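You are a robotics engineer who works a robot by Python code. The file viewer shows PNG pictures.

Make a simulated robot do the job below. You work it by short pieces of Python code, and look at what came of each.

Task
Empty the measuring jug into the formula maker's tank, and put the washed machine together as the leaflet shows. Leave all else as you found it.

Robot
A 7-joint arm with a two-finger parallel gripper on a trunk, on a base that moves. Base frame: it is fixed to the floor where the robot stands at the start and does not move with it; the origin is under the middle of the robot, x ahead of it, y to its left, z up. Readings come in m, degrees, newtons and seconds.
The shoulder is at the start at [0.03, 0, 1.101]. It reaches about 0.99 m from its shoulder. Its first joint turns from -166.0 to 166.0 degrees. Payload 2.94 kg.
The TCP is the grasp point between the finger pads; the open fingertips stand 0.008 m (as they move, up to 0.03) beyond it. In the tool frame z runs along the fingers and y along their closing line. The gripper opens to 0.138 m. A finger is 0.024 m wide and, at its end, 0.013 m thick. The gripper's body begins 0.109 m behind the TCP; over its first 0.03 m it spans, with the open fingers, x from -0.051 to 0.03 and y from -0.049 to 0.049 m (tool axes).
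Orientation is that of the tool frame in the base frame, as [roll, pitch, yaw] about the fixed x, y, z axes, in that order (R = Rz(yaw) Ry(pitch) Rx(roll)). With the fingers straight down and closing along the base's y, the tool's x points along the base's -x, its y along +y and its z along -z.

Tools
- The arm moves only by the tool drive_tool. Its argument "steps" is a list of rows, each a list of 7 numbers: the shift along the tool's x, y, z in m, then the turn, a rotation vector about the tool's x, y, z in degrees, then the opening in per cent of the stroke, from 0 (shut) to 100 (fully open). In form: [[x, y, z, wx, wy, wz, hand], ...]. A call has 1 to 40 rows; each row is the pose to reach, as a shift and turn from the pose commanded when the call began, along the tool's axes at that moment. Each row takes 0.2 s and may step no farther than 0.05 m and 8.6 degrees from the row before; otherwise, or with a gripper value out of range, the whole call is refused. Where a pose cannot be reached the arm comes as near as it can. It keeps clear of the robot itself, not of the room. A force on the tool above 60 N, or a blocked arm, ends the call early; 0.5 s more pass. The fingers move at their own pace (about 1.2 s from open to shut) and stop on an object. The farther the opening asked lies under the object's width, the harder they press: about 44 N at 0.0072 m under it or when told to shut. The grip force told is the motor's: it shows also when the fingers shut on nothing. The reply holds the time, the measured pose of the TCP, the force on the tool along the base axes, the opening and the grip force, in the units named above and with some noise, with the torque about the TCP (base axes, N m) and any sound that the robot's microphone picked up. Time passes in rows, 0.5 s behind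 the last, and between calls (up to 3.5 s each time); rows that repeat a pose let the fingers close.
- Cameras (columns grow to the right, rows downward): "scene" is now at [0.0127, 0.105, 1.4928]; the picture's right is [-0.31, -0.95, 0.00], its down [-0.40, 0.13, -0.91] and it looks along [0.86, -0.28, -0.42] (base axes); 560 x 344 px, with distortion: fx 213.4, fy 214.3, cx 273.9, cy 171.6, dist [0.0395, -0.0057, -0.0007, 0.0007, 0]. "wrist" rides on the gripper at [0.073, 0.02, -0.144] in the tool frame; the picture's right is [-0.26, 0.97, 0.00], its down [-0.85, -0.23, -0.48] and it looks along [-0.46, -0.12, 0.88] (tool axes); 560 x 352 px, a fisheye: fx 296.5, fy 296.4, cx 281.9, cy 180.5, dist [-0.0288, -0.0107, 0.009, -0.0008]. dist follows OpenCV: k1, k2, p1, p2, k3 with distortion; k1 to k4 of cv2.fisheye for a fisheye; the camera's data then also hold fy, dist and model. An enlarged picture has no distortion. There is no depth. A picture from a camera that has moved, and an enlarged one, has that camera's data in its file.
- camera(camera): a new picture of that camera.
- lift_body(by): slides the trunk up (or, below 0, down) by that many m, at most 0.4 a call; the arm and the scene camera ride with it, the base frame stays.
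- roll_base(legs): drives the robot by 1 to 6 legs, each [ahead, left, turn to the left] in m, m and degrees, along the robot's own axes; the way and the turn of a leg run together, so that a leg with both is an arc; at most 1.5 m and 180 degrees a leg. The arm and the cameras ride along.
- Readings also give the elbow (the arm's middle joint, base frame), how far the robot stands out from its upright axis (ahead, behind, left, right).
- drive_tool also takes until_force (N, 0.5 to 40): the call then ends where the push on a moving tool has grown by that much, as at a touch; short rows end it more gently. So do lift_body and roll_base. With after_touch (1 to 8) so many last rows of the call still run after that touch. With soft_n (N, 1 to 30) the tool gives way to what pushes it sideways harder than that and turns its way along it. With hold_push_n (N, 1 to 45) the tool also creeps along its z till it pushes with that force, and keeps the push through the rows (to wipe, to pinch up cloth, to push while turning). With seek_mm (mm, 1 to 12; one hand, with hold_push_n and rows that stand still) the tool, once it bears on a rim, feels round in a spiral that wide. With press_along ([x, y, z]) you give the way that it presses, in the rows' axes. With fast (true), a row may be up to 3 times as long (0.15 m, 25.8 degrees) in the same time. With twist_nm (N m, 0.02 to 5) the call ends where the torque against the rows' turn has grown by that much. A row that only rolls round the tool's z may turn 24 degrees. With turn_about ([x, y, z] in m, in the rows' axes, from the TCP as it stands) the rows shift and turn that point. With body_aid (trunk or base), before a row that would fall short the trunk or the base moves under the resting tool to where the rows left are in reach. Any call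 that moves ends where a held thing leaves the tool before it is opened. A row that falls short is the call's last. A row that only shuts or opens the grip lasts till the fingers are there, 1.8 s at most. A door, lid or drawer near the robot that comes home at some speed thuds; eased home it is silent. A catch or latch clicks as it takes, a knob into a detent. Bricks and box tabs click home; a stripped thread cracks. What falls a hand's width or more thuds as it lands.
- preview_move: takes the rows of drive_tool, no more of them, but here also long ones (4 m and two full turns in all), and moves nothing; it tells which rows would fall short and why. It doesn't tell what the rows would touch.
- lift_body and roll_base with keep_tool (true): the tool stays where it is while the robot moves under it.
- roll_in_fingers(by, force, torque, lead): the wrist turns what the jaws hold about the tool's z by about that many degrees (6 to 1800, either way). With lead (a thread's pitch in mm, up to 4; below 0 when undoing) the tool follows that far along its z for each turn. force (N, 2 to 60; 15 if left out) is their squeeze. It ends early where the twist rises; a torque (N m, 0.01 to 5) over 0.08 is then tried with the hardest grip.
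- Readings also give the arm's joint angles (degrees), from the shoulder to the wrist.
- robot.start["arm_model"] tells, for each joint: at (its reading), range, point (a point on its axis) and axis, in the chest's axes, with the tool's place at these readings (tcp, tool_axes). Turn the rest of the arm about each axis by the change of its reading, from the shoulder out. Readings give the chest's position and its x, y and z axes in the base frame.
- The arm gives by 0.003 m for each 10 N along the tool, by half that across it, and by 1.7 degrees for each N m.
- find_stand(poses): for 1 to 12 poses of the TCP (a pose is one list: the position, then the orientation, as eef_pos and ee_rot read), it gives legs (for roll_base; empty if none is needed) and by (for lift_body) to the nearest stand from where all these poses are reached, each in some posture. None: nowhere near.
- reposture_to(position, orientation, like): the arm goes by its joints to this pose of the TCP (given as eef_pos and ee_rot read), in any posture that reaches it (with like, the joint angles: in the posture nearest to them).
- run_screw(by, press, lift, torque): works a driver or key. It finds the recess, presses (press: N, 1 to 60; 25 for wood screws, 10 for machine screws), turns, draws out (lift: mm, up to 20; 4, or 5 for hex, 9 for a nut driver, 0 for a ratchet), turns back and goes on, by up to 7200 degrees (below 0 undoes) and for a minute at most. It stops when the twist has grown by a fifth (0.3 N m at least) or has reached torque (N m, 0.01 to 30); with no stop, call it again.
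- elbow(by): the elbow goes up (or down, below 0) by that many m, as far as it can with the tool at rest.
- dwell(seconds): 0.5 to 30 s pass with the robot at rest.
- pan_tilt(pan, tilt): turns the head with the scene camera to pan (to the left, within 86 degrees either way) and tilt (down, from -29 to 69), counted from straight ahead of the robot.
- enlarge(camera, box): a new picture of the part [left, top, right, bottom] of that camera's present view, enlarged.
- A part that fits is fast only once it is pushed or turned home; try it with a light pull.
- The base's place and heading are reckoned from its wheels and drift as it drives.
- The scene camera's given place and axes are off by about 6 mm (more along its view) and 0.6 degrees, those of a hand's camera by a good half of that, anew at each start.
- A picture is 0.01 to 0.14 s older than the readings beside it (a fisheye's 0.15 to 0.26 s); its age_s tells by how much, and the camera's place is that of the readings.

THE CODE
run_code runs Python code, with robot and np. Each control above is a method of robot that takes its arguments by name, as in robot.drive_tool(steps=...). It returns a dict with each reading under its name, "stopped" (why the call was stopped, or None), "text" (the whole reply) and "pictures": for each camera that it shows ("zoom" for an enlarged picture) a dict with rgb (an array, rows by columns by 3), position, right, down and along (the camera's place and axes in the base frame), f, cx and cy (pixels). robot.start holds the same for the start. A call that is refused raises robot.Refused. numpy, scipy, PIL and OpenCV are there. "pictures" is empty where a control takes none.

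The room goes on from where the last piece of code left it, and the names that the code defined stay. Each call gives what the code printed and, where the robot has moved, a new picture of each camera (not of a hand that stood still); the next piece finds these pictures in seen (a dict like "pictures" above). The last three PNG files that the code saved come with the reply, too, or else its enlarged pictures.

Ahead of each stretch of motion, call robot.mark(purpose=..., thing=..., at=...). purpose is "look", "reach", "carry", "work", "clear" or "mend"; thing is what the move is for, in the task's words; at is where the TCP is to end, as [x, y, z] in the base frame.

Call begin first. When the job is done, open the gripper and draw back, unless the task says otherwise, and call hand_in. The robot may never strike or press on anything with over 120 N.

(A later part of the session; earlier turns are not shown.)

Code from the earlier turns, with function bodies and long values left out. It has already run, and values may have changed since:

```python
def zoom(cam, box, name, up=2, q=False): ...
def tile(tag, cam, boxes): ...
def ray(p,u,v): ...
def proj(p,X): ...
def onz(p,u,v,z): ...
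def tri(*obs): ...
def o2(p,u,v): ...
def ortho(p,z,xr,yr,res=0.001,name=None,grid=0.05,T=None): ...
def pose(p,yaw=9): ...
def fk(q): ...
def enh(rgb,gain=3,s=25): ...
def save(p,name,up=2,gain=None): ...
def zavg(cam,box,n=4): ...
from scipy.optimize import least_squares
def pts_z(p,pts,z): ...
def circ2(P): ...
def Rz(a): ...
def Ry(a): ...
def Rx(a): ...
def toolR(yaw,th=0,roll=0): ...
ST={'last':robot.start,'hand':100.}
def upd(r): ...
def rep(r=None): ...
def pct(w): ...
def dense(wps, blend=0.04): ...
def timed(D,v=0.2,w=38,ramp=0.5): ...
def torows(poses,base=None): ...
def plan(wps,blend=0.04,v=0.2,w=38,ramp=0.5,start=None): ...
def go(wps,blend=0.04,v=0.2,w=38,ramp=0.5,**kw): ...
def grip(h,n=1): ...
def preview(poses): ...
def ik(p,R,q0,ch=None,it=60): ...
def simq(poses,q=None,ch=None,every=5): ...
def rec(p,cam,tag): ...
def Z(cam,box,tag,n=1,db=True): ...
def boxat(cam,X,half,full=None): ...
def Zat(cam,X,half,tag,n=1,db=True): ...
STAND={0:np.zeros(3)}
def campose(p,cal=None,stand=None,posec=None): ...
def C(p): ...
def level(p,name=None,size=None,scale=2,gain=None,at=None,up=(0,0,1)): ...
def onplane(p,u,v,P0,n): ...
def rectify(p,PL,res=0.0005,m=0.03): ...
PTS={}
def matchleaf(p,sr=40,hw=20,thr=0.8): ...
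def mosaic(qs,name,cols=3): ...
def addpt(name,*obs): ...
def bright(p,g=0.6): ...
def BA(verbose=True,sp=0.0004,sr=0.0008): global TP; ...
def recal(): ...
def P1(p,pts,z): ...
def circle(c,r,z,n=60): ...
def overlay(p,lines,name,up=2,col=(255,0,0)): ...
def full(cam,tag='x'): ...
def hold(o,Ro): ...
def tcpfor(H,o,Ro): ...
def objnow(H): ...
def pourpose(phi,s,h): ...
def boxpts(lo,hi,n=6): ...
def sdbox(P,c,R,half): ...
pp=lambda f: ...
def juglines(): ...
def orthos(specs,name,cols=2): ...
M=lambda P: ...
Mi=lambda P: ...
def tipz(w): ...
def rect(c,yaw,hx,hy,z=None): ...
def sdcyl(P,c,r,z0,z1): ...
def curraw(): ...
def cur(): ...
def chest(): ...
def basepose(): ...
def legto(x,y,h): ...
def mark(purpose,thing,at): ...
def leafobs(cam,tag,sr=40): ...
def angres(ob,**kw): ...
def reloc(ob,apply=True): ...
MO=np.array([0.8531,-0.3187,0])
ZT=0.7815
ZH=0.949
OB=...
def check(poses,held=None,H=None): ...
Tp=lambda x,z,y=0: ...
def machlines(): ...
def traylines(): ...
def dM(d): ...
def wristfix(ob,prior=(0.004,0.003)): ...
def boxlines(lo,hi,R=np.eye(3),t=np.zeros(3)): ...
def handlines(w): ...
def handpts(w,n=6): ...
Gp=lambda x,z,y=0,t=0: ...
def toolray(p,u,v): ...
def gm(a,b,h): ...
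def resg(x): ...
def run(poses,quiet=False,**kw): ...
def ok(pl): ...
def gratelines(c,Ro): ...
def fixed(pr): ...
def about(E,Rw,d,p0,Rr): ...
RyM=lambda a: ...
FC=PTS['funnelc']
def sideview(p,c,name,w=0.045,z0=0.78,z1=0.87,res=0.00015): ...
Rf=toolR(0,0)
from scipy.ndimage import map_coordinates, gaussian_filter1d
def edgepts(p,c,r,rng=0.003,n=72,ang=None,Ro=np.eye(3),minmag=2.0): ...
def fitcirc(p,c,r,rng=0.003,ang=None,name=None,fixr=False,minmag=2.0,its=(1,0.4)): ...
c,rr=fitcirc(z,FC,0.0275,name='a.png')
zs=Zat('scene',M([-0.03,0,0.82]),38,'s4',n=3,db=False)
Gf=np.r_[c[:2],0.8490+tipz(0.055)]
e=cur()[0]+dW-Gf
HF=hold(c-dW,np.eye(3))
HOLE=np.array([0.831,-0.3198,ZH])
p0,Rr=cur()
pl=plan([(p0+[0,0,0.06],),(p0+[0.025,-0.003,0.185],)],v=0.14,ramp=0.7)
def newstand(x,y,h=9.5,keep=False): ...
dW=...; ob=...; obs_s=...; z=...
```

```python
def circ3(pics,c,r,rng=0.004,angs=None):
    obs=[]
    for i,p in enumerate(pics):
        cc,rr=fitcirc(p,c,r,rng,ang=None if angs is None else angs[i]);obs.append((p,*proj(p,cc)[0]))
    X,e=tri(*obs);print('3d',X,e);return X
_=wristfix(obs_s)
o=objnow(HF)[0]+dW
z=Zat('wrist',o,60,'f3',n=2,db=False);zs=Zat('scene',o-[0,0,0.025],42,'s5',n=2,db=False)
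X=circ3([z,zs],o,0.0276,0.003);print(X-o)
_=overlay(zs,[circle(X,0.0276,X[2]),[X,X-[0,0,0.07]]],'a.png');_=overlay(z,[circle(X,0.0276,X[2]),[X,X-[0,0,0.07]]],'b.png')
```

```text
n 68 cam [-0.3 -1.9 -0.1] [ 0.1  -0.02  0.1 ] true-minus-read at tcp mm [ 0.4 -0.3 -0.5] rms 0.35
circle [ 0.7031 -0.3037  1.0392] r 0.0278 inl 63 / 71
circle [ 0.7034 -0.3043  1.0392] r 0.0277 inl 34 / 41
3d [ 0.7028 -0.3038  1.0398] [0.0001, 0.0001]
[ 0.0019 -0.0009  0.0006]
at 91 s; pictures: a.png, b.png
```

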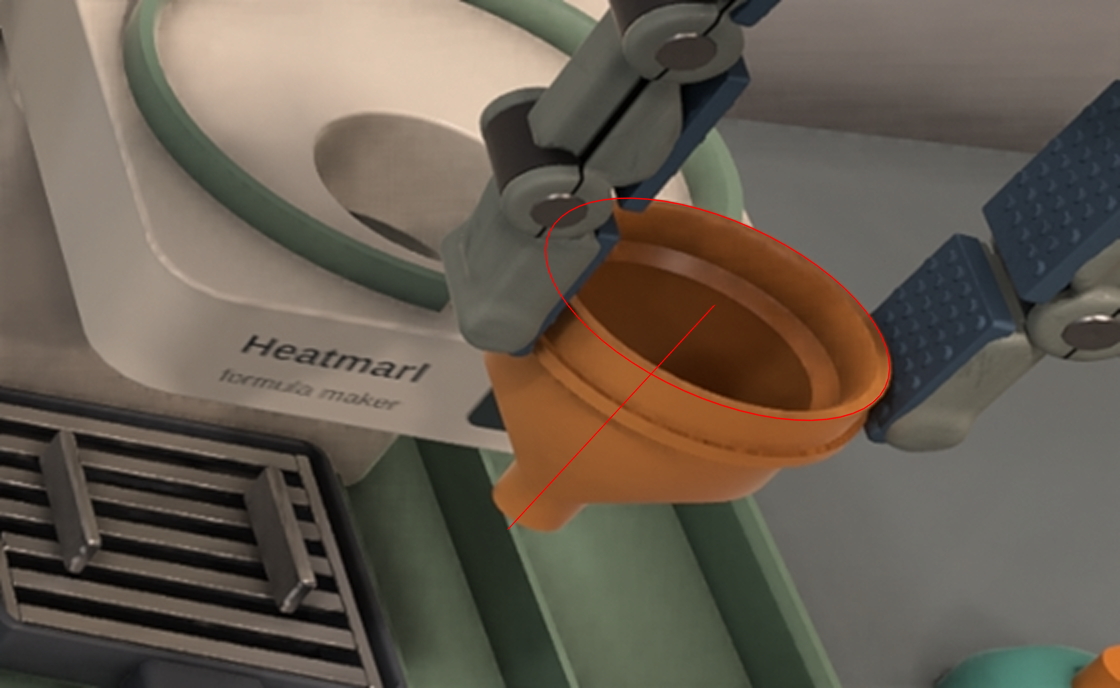

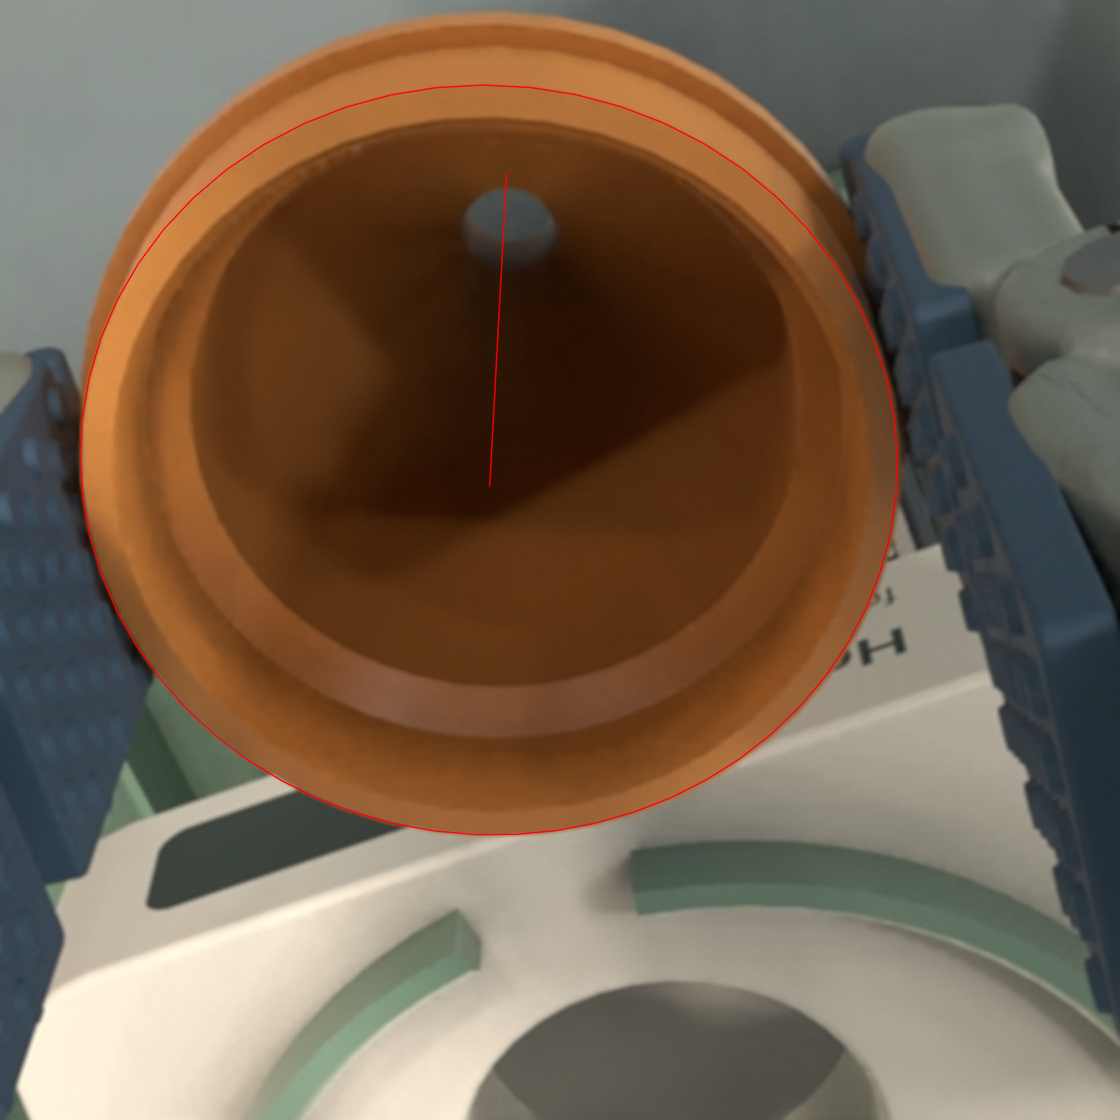

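```python
HF=hold(X-dW,objnow(HF)[1])
Fp=lambda z:fixed(tcpfor(HF,np.r_[HOLE[:2],z],np.eye(3)))
pl=plan([Fp(1.043),Fp(0.984)],blend=0.028,v=0.11)
RC=np.r_[MO[:2],0.9572]
def ringfix(tag,half=105,name=None,ang=None):
    z=Zat('wrist',RC,half,tag,n=2,db=False);cc,rr=fitcirc(z,RC,0.0643,0.003,ang=ang,name=name);print('ring seen minus model mm',((cc-RC)*1000).round(1));return z,cc-RC
if ok(pl):
    r=run(pl)
    ob=leafobs('wrist','f4');dW=wristfix(ob) if len(ob)>5 else np.zeros(3)
    z,dr=ringfix('f4',name='a.png')
    o=objnow(HF)[0]+dW;print('funnel - hole',(o-HOLE-dr)*1000)
    zs=Zat('scene',o-[0,0,0.025],42,'s5',n=2,db=False);cc,rr=fitcirc(zs,o,0.0276,name='b.png');print((cc-HOLE)*1000)
```

```text
wrist dist 0.541..0.646 every row is in reach
clock 94.0 | stopped None | eef_pos [0.8253, -0.3184, 1.0026] | ee_rot [179.7, -0.3, 179.8] | contact_force [-0.6, -1.0, -1.3] | wrist_torque [0.0, 0.01, 0.02] | opening 0.0562 | finger_force 43.1 | joint angles [-125.1, -53.7, -123.4, 64.3, -42.5, 82.1, 3.9] | elbow [0.4741, -0.3207, 1.3005] | robot x, y, heading [0.216, -0.127, 9.2] | chest position [0.215, -0.129, 1.1011]
    joints allow a turn about the tool's z of [170.0, -180.0]
n 82 cam [ 0.  -0.4 -1.2] [-0.04  0.04  0.05] true-minus-read at tcp mm [-0.1 -0.5 -1.2] rms 0.24
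circle [ 0.8525 -0.3179  0.9572] r 0.0641 inl 52 / 59
ring seen minus model mm [-0.6  0.8  0. ]
funnel - hole [ 1.5782 -2.1251 32.8506]
circle [ 0.8362 -0.3229  0.9819] r 0.0275 inl 38 / 50
[ 5.1659 -3.056  32.8506]
at 94 s; pictures: scene, wrist, a.png, b.png
```

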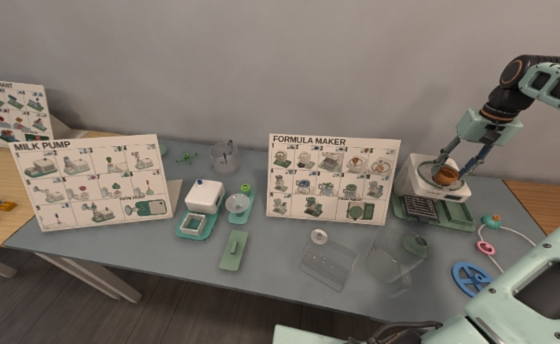

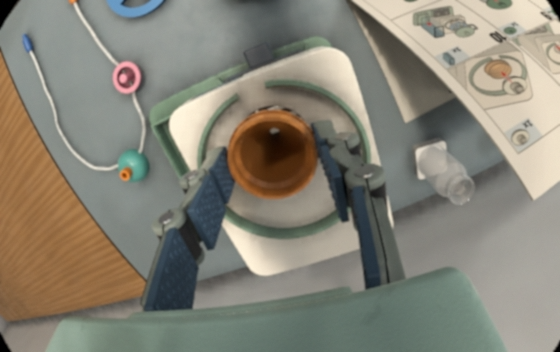

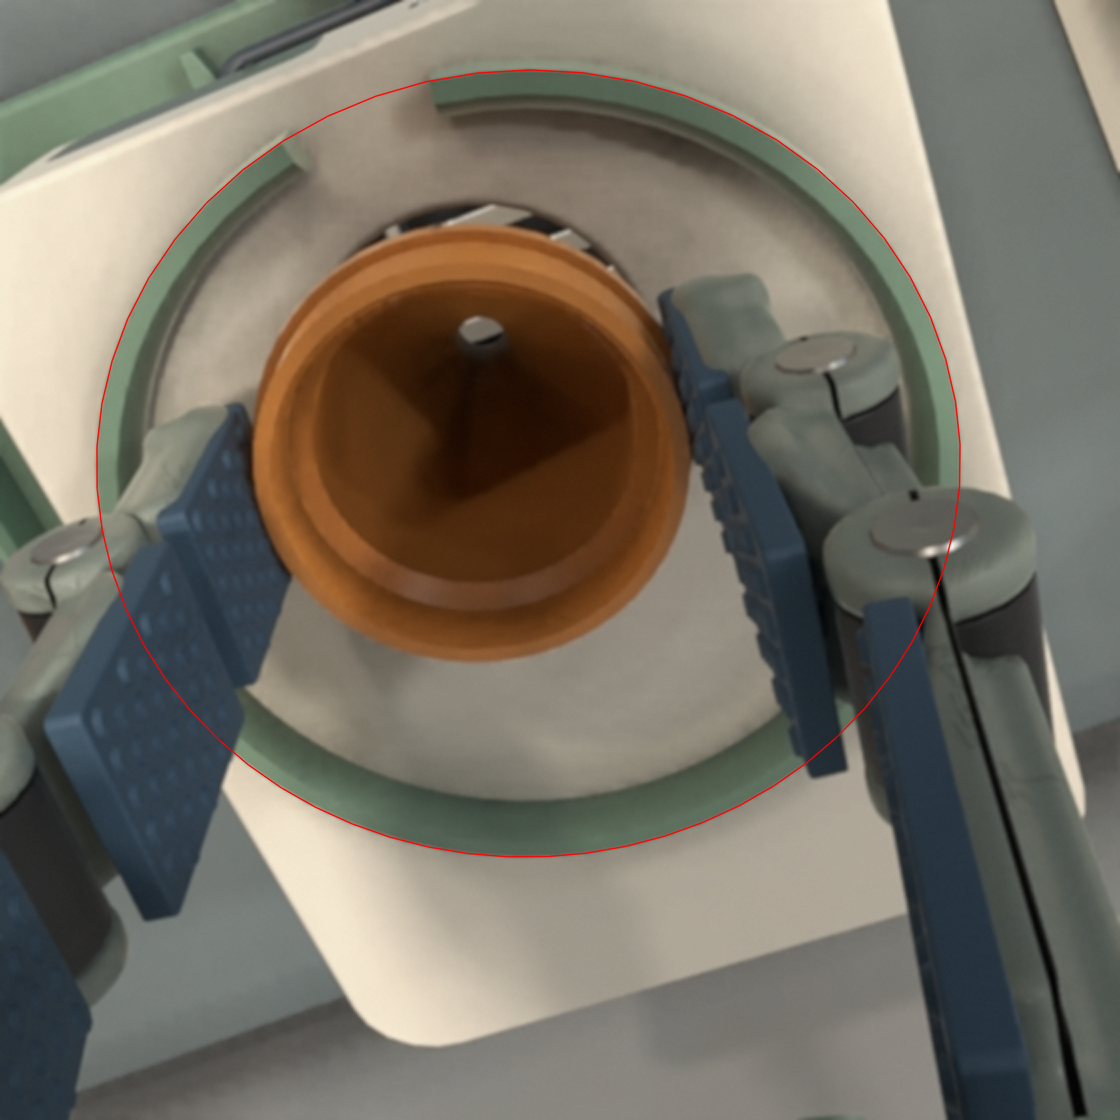

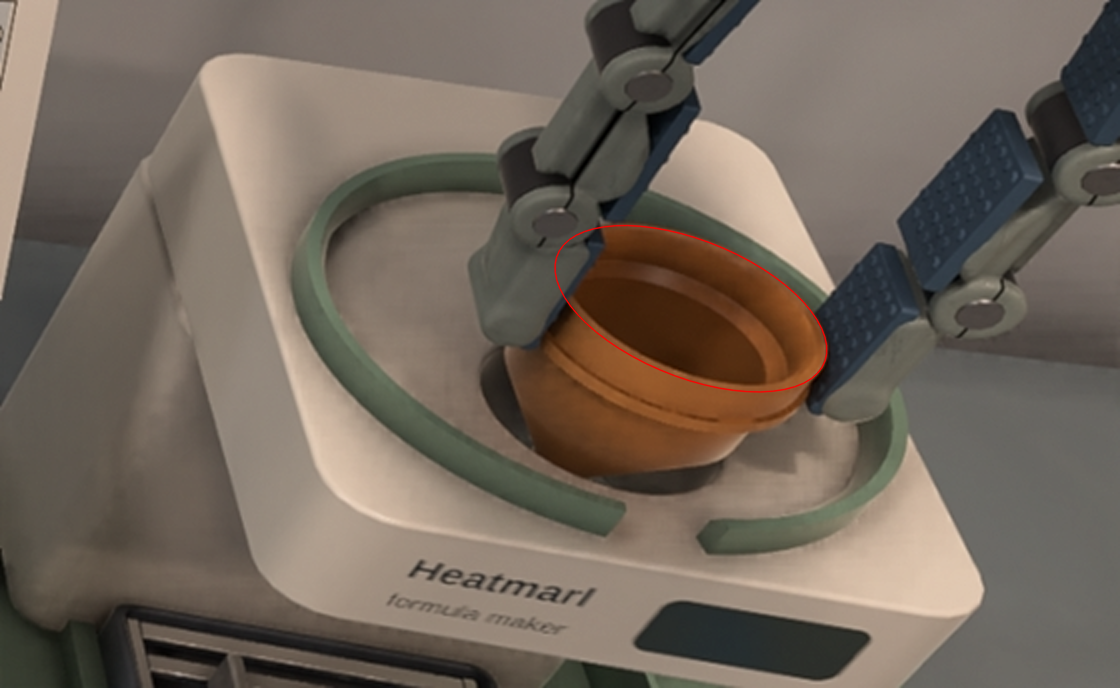

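```python
p0,Rr=cur();o0=objnow(HF)[0]+dW
mark('work','funnel',p0+[-0.002,0.002,-0.021])
r=go([(p0+[-0.002,0.0017,-0.004],),(p0+[-0.002,0.0017,-0.026],)],blend=0.002,v=0.016,ramp=0.3,until_force=10)
print((objnow(HF)[0]+dW-HOLE)*1000)
zs=Zat('scene',HOLE,30,'s5',n=2,db=False);save(zs,'a.png')
```

```text
clock 95.8 | stopped stopped in row 7: the force on the tool changed by as much as was asked; the commanded pose now lies on the row's line, as far along as the tool got | eef_pos [0.826, -0.3176, 0.9951] | ee_rot [179.9, 0.3, 179.7] | contact_force [1.1, 0.0, -0.6] | wrist_torque [-0.04, -0.02, -0.02] | opening 0.0562 | finger_force 42.9 | joint angles [-124.3, -53.6, -123.2, 66.4, -43.1, 80.1, 4.9] | elbow [0.4716, -0.3236, 1.3013] | robot x, y, heading [0.2159, -0.127, 9.2] | chest position [0.215, -0.1289, 1.1009]
    joints allow a turn about the tool's z of [170.0, -180.0]
    stopped in row 7 the force on the tool changed by as much as was asked; the commanded pose now lies on the row's line, as far along as the tool got
[ 1.9206 -0.635  25.3814]
at 96 s; pictures: scene, wrist, a.png
```

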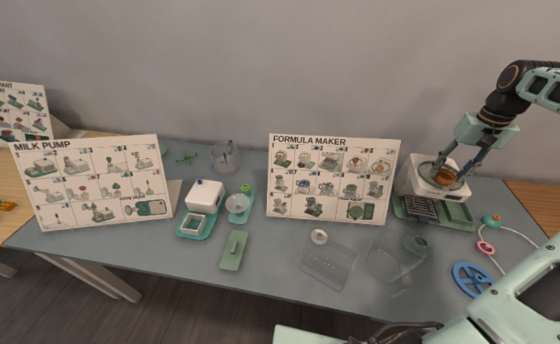

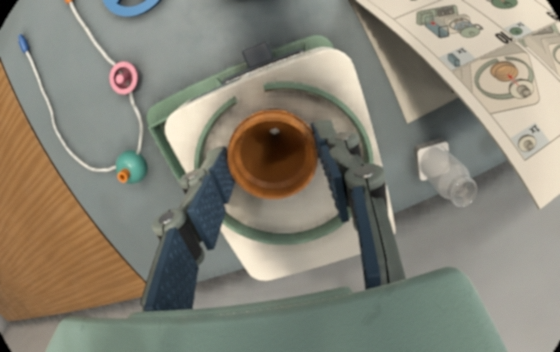

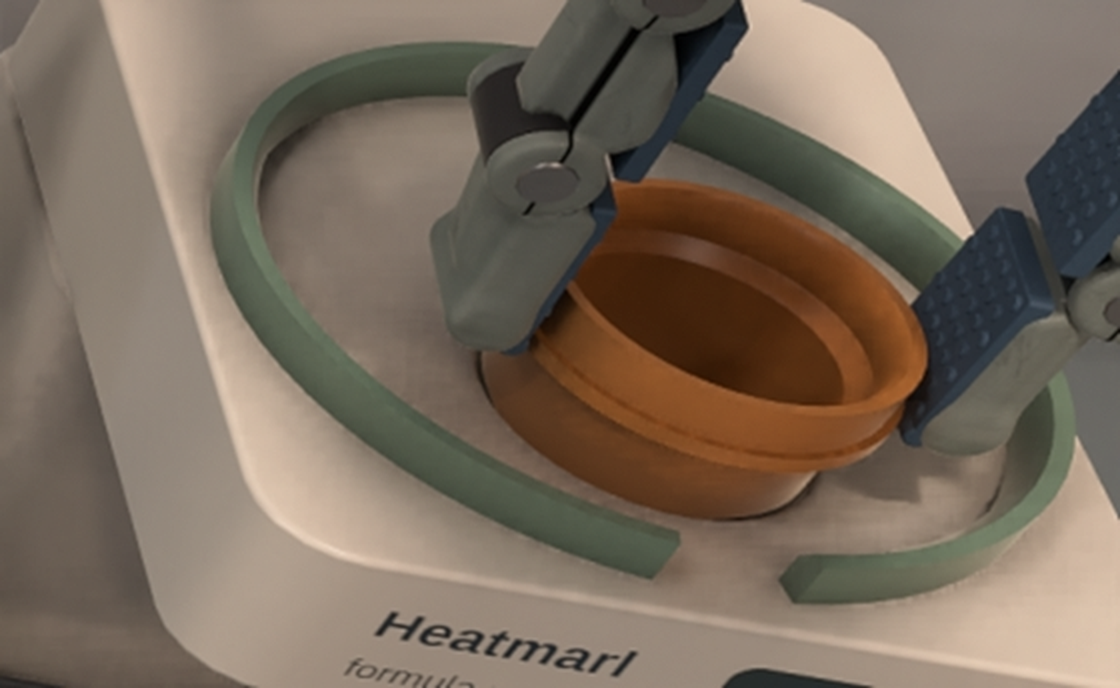

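```python
def both(tag):
    global dW
    ob=leafobs('wrist',tag);dW=wristfix(ob) if len(ob)>5 else np.zeros(3)
    os_=leafobs('scene','s'+tag)
    if len(os_)>5: wristfix(os_)
both('f5')
o=objnow(HF)[0]+dW
z=Zat('wrist',o,60,'f5',n=2,db=False);zs=Zat('scene',HOLE,34,'sf5',n=2,db=False);zr=Zat('wrist',RC,105,'f5',n=2,db=False)
X=circ3([z,zs],o,0.0276,0.002);Xr=circ3([zr,zs],RC,0.0643,0.002)
print('funnel-hole',(X-HOLE)*1000,'ring',(Xr-RC)*1000)
_=overlay(z,[circle(X,0.0276,X[2]),[X,X-[0,0,0.064]],circle(HOLE,0.0254,ZH)],'a.png')
zs2=Zat('scene',HOLE+[0,0,0.005],18,'sf5',n=3,db=False);_=overlay(zs2,[circle(HOLE,0.0254,ZH)],'b.png')
```

```text
n 52 cam [ 1.9  0.6 -0.2] [0.09 0.02 0.06] true-minus-read at tcp mm [ 1.9  0.9 -0.3] rms 0.24
n 67 cam [-0.1 -2.1  0.4] [0.1  0.01 0.12] true-minus-read at tcp mm [ 0.5 -0.1 -0.4] rms 0.35
circle [ 0.8322 -0.32    0.9753] r 0.0278 inl 64 / 66
circle [ 0.8343 -0.3216  0.9753] r 0.0267 inl 51 / 62
3d [ 0.831  -0.3197  0.9779] [0.0002, 0.0002]
circle [ 0.8526 -0.318   0.9572] r 0.0642 inl 59 / 61
circle [ 0.8531 -0.3186  0.9572] r 0.0640 inl 50 / 51
3d [ 0.8521 -0.318   0.958 ] [0.0001, 0.0001]
funnel-hole [ 0.0035  0.0872 28.8903] ring [-0.999   0.7131  0.7973]
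at 96 s; pictures: a.png, b.png
```

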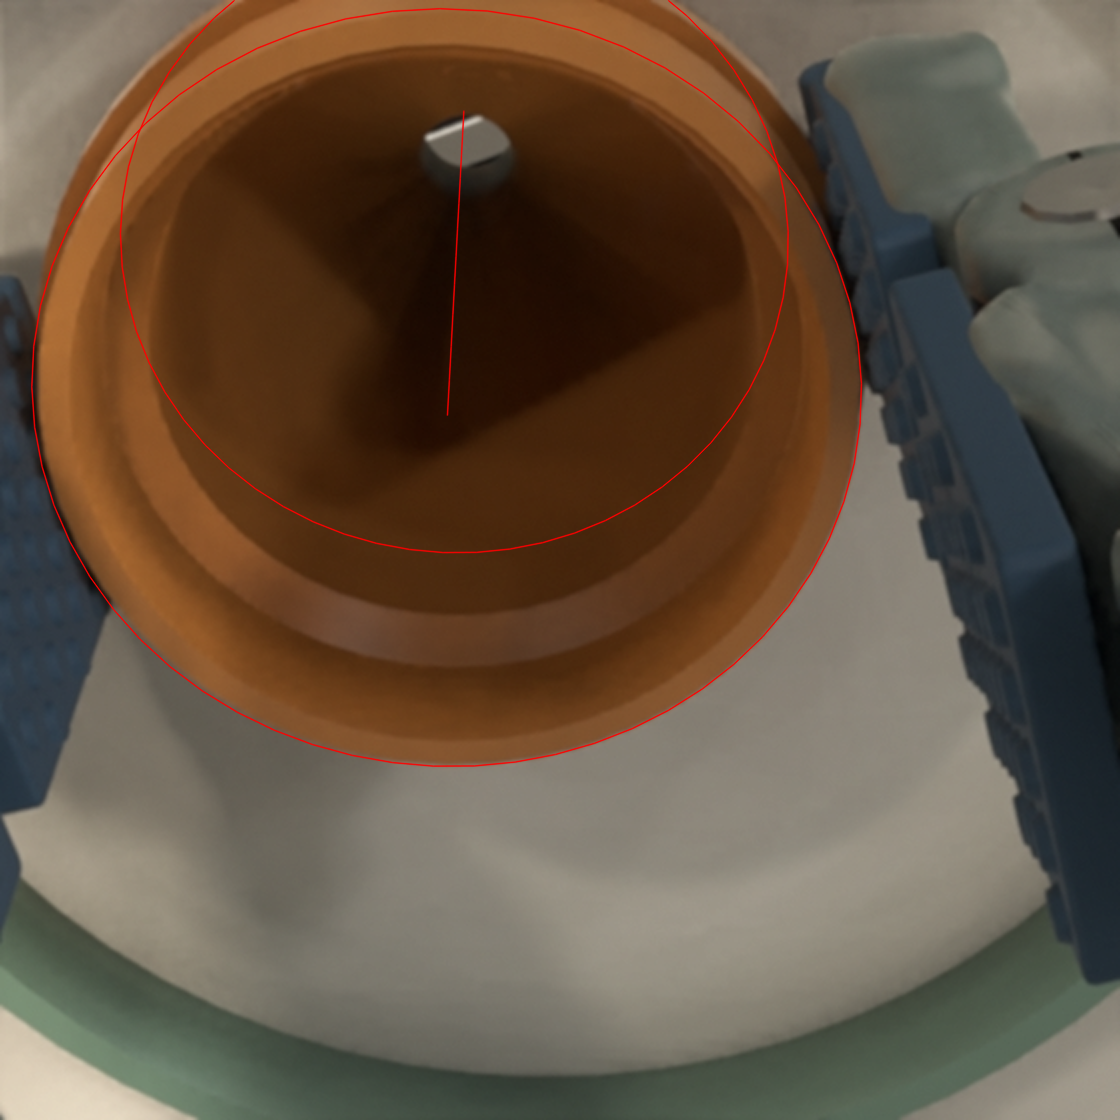

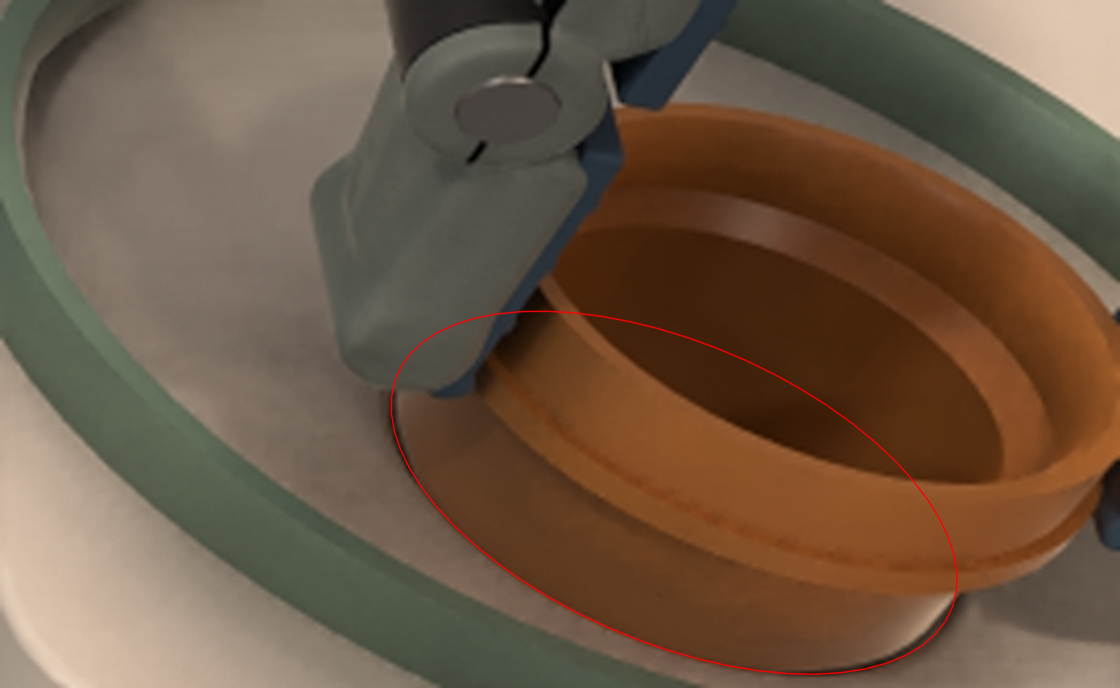

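```python
h=ST['hand'];zF0=cur()[0][2]
r=upd(robot.drive_tool(steps=[[0,0,0,0,0,0,h]]*3,hold_push_n=16,seek_mm=3));rep(r)
print('sank',(zF0-cur()[0][2])*1000)
zs=Zat('scene',HOLE,30,'sf5',n=2,db=False);save(zs,'a.png')
```

```text
clock 113.7 | stopped None | eef_pos [0.8274, -0.3191, 0.979] | ee_rot [180.0, -0.1, -177.9] | contact_force [-3.4, 0.3, 7.4] | wrist_torque [0.03, 0.1, 0.1] | opening 0.0562 | finger_force 42.8 | joint angles [-124.3, -56.1, -121.8, 65.9, -45.7, 80.3, 3.3] | elbow [0.4808, -0.3292, 1.2868] | robot x, y, heading [0.2159, -0.1271, 9.2] | chest position [0.2154, -0.1293, 1.1015]
    mean force [0.26, 0.58, 7.44]
    joints allow a turn about the tool's z of [180.0, -180.0]
    the tool went since the first touch [0.0017, -0.0015, 0.0]
sank 16.1
at 114 s; pictures: scene, wrist, a.png
```

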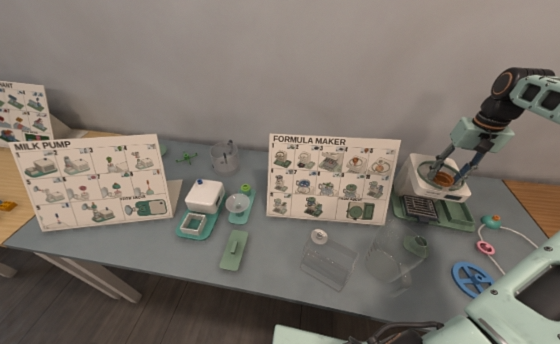

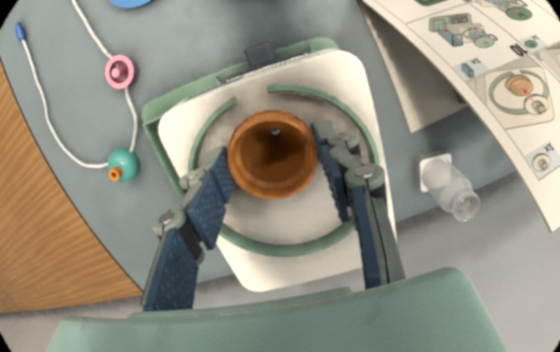

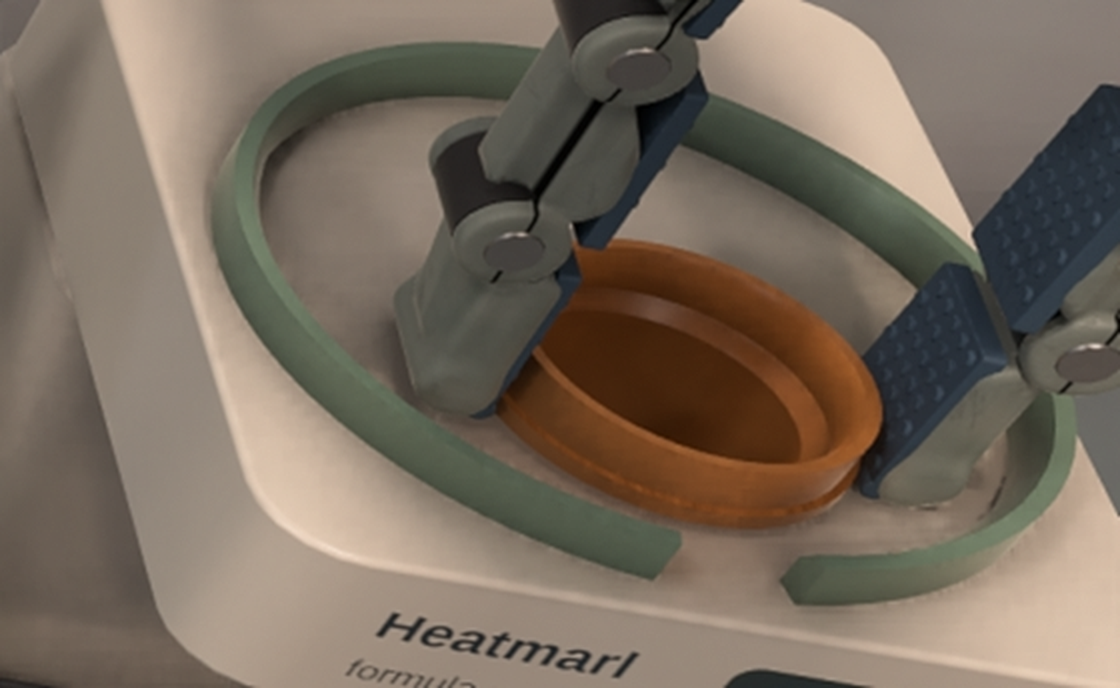

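```python
both('f6')
o=np.r_[HOLE[:2],0.962]
z=Zat('wrist',o,66,'f6',n=2,db=False);zs=Zat('scene',HOLE,34,'sf6',n=2,db=False);zr=Zat('wrist',RC,115,'f6',n=2,db=False)
X=circ3([z,zs],o,0.0276,0.0015);Xr=circ3([zr,zs],RC,0.0643,0.002)
print('funnel-hole',(X-HOLE)*1000,'ring',(Xr-RC)*1000)
zs2=Zat('scene',HOLE+[0,0,0.005],20,'sf6',n=4,db=False);save(zs2,'b.png')
_=sideview(zs2,HOLE,'a.png',0.04,0.92,0.99,0.0001)
```

```text
n 41 cam [ 0.4 -0.5  0.1] [-0.04 -0.04  0.19] true-minus-read at tcp mm [ 0.6 -0.4  0.1] rms 0.16
n 67 cam [ 0.  -2.1  0.4] [0.11 0.03 0.11] true-minus-read at tcp mm [ 0.4 -0.1 -0.5] rms 0.34
circle [ 0.8308 -0.3194  0.962 ] r 0.0277 inl 41 / 58
circle [ 0.8321 -0.3207  0.962 ] r 0.0276 inl 40 / 41
3d [ 0.8299 -0.3193  0.9638] [0.0002, 0.0002]
circle [ 0.8525 -0.318   0.9572] r 0.0642 inl 55 / 59
circle [ 0.853  -0.3186  0.9572] r 0.0640 inl 46 / 47
3d [ 0.8521 -0.318   0.958 ] [0.0001, 0.0001]
funnel-hole [-1.0933  0.501  14.8077] ring [-1.0348  0.6774  0.7713]
at 114 s; pictures: b.png, a.png
```

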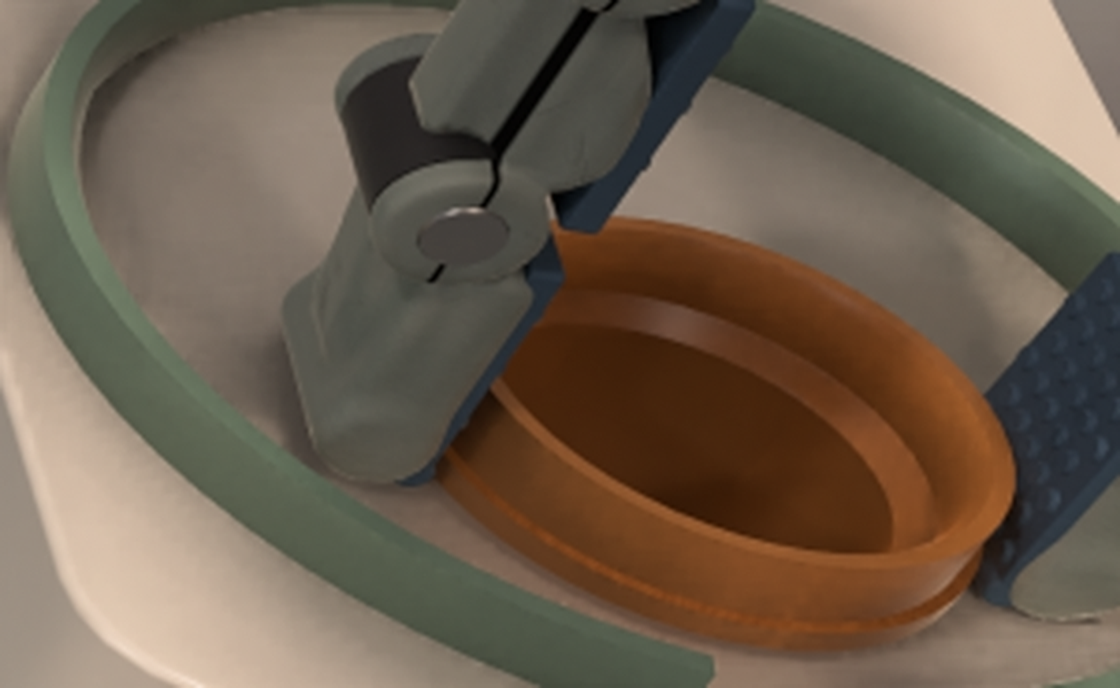

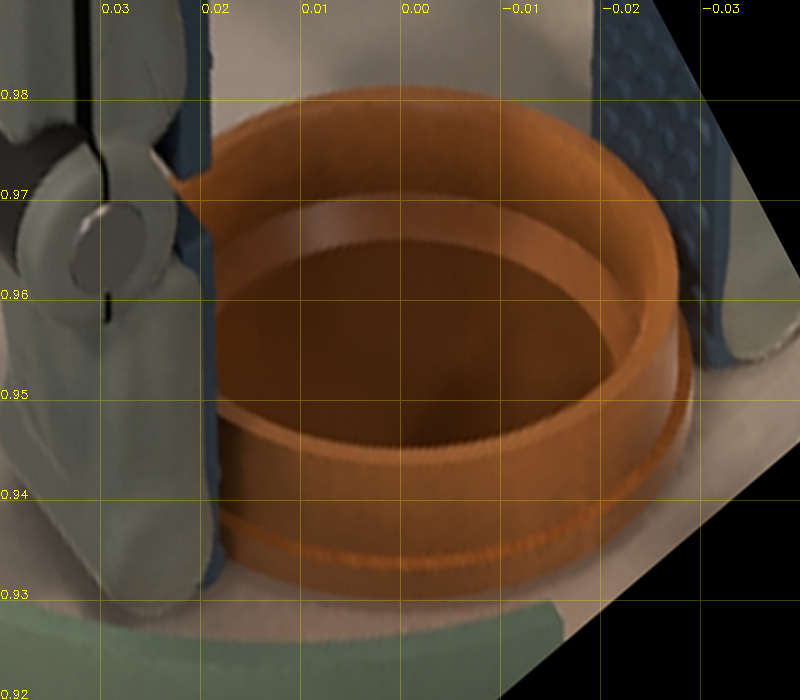

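```python
r=upd(robot.drive_tool(steps=[[0.0004,0,0.002,0,0,0,h]]+[[0.0004,0,0.0038,0,0,0,h]]*3));rep(r)
r=upd(robot.drive_tool(steps=[[0,0,-0.003,0,0,0,h],[0,0,-0.006,0,0,0,h]]+[[0,0,-0.0078,0,0,0,h]]*3));rep(r)
zs2=Zat('scene',HOLE+[0,0,0.005],20,'sf6',n=4,db=False)
_=sideview(zs2,HOLE,'a.png',0.04,0.92,0.99,0.0001)
```

```text
clock 114.6 | stopped None | eef_pos [0.8273, -0.319, 0.9789] | ee_rot [-179.9, 0.0, -177.5] | contact_force [-2.8, 0.6, 17.1] | wrist_torque [0.06, 0.1, -0.33] | opening 0.0562 | finger_force 43.2 | joint angles [-124.2, -56.2, -121.7, 66.0, -45.8, 80.2, 3.0] | elbow [0.4783, -0.3256, 1.2885] | robot x, y, heading [0.216, -0.127, 9.2] | chest position [0.2141, -0.1287, 1.1017]
    mean force [-1.99, 0.11, 16.84]
    joints allow a turn about the tool's z of [180.0, -180.0]
clock 115.7 | stopped None | eef_pos [0.8274, -0.319, 0.979] | ee_rot [179.9, -0.2, -177.0] | contact_force [-2.5, 1.0, 2.5] | wrist_torque [-0.02, 0.08, -0.06] | opening 0.0562 | finger_force 43.1 | joint angles [-124.2, -56.2, -121.6, 65.9, -45.8, 80.5, 2.5] | elbow [0.4783, -0.3256, 1.2885] | robot x, y, heading [0.216, -0.127, 9.2] | chest position [0.2147, -0.1286, 1.1008]
    mean force [-2.32, 0.59, 2.22]
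    joints allow a turn about the tool's z of [180.0, -180.0]
at 116 s; pictures: scene, wrist, a.png
```

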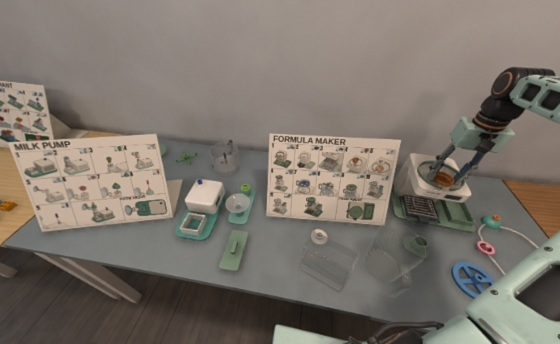

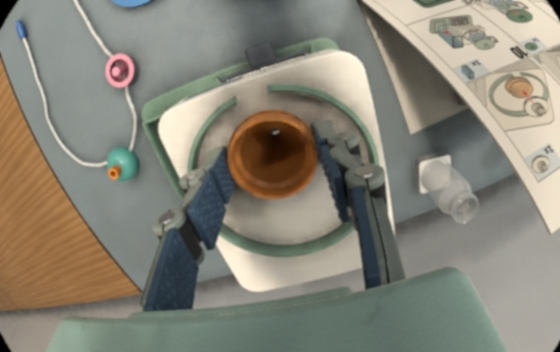

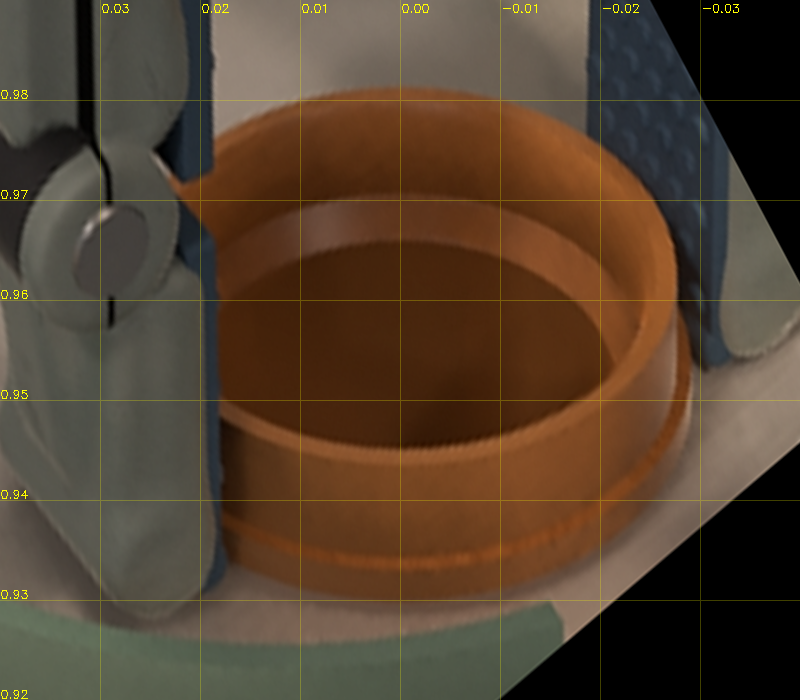

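```python
FSEAT=X-(Xr-RC)
OB['funnel']=lambda P:sdcyl(P,PTS['funnelc'][:2],0.021,ZT,0.82)
p0,Rr=cur()
mark('clear','funnel',p0+[0,0,0.05])
r=grip(pct(0.065))
CV=PTS['coverc'].copy();Gc_=np.r_[CV[:2],0.7905+tipz(0.024)]
pl=plan([(p0+[0,0,0.06],),([0.66,-0.22,1.03],Rf,pct(0.05)),(Gc_+[0.003,0,0.17],Rf,pct(0.042)),(Gc_+[0,0,0.035],Rf)],blend=[0.035,0.08,0.06],v=0.2)
check(pl)
mark('reach','funnel cover',Gc_)
if ok(pl):
    r=run(pl)
    both('c1')
    z=Zat('wrist',CV-[0,0,0.008],58,'c1',n=2,db=False)
    c1,_=fitcirc(z,CV,0.009,0.002);c2,_=fitcirc(z,CV-[0,0,0.0125],0.0277,0.003,name='a.png');print(c1-CV)
    zs=Zat('scene',HOLE,34,'sc1',n=2,db=False);fitcirc(zs,FSEAT,0.0276,0.0015,name='b.png');print(FSEAT)
```

```text
clock 116.3 | stopped None | eef_pos [0.8287, -0.3202, 0.9787] | ee_rot [179.9, -0.2, -177.0] | contact_force [-0.5, 0.3, 1.3] | wrist_torque [0.02, -0.02, -0.02] | opening 0.0649 | finger_force 0.1 | joint angles [-124.4, -56.3, -121.6, 65.6, -45.9, 80.6, 2.5] | elbow [0.481, -0.3275, 1.286] | robot x, y, heading [0.216, -0.127, 9.2] | chest position [0.215, -0.1287, 1.1008]
    mean force [-1.52, 0.89, 1.39]
    joints allow a turn about the tool's z of [180.0, -180.0]
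18 rows {('hand', 'head'): (0.0032, 0), ('hand', 'tank'): (0.0499, 17)}
wrist dist 0.372..0.642 every row is in reach
clock 120.3 | stopped None | eef_pos [0.5963, -0.0015, 0.8543] | ee_rot [179.9, 0.2, 179.7] | contact_force [1.3, -0.1, 0.1] | wrist_torque [0.02, -0.01, -0.02] | opening 0.0408 | finger_force 0.1 | joint angles [-141.6, -37.8, -122.7, 128.2, -51.3, 41.4, 65.0] | elbow [0.466, -0.2151, 1.3748] | robot x, y, heading [0.216, -0.127, 9.2] | chest position [0.2151, -0.1287, 1.101]
    joints allow a turn about the tool's z of [120.0, -250.0]
n 21 cam [-0.8  0.9  3.6] [-0.03 -0.    0.01] true-minus-read at tcp mm [-0.8  0.9  3.6] rms 0.17
n 43 cam [-0.9 -1.9 -0.3] [ 0.1  -0.06  0.09] true-minus-read at tcp mm [-0.2 -0.2  0.1] rms 0.31
circle [ 0.5984 -0.0022  0.8004] r 0.0089 inl 72 / 72
circle [ 0.5984 -0.002   0.7879] r 0.0277 inl 63 / 65
[0.0005 0.0004 0.    ]
circle [ 0.8302 -0.3195  0.963 ] r 0.0274 inl 72 / 72
[ 0.8309 -0.32    0.963 ]
at 120 s; pictures: scene, wrist, a.png, b.png
```

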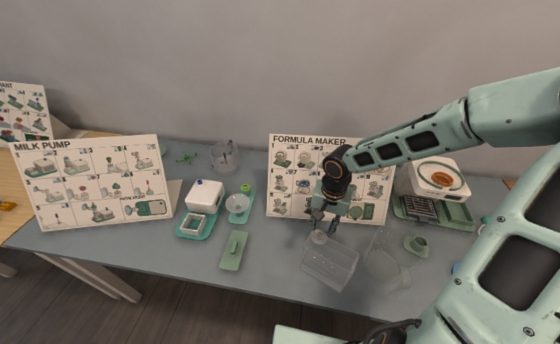

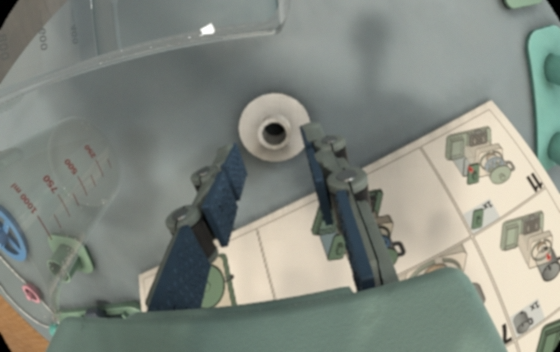

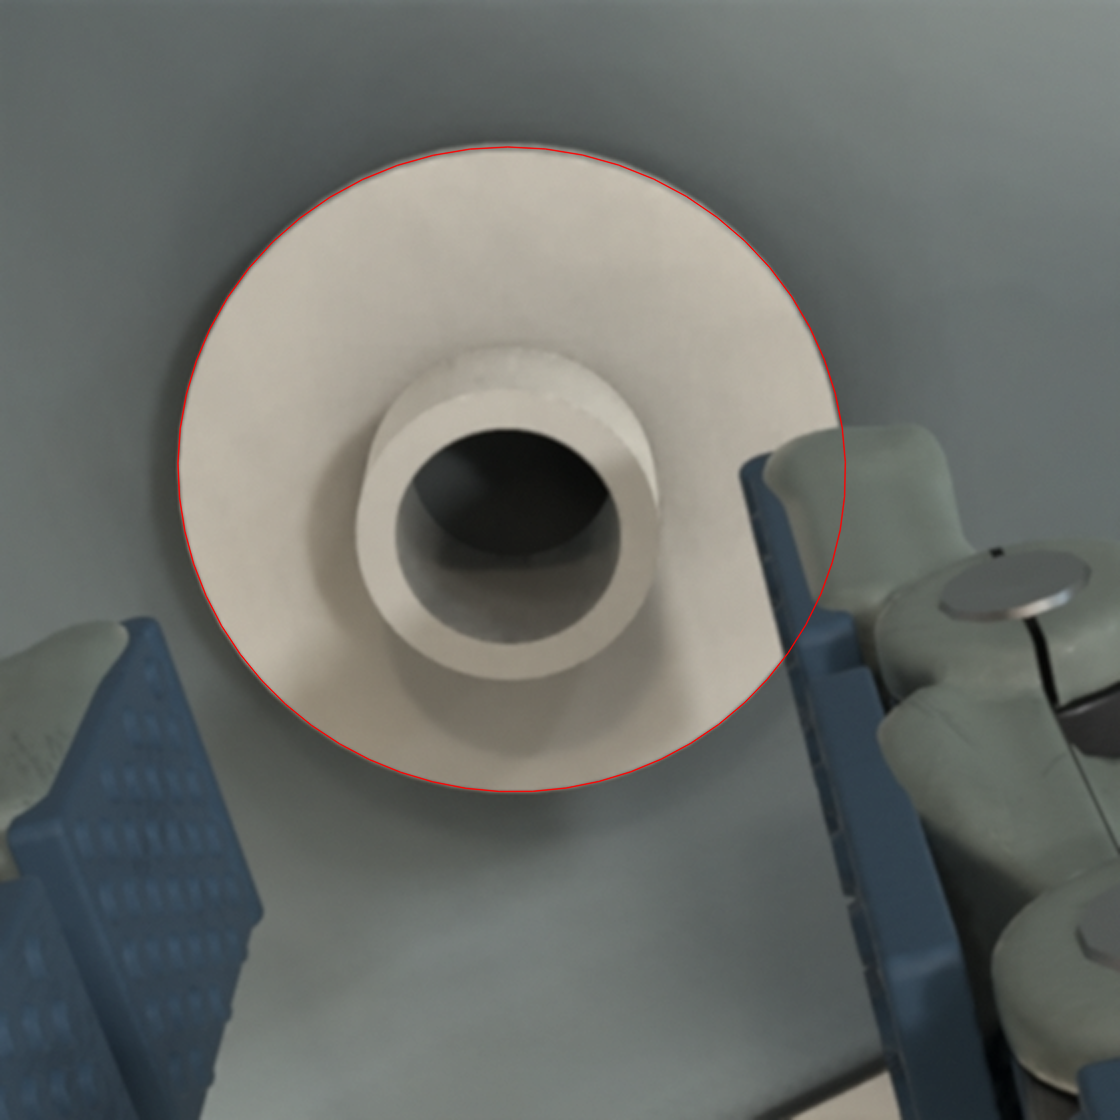

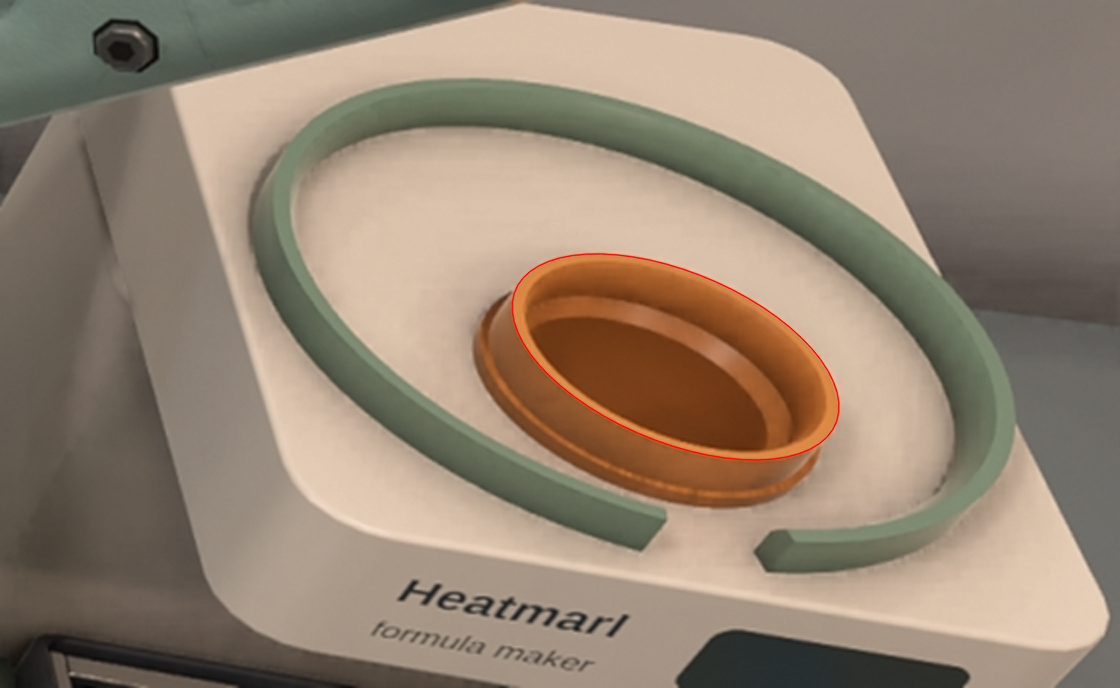

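```python
Gc_=np.r_[c1[:2],0.791+tipz(0.024)]
r=go([(Gc_-dW,Rf,pct(0.038))],v=0.06)
e=cur()[0]+dW-Gc_;print(e)
if abs(e[0])<0.003 and abs(e[2])<0.0028 and r['contact_force'][2]<3:
    r=grip(pct(0.018))
z=Z('wrist',[205,85,345,225],'c2',n=2,db=False);save(z,'a.png')
```

```text
clock 121.7 | stopped None | eef_pos [0.5929, -0.0003, 0.8178] | ee_rot [-179.9, 0.1, -179.7] | contact_force [-1.5, -1.6, 7.5] | wrist_torque [0.0, 0.0, 0.0] | opening 0.0378 | finger_force 0.7 | joint angles [-141.6, -46.8, -122.0, 128.6, -64.7, 43.3, 75.1] | elbow [0.497, -0.2319, 1.3344] | robot x, y, heading [0.216, -0.1271, 9.2] | chest position [0.215, -0.1302, 1.1019]
    joints allow a turn about the tool's z of [110.0, -250.0]
[-0.0026  0.0006  0.0013]
at 122 s; pictures: scene, wrist, a.png
```

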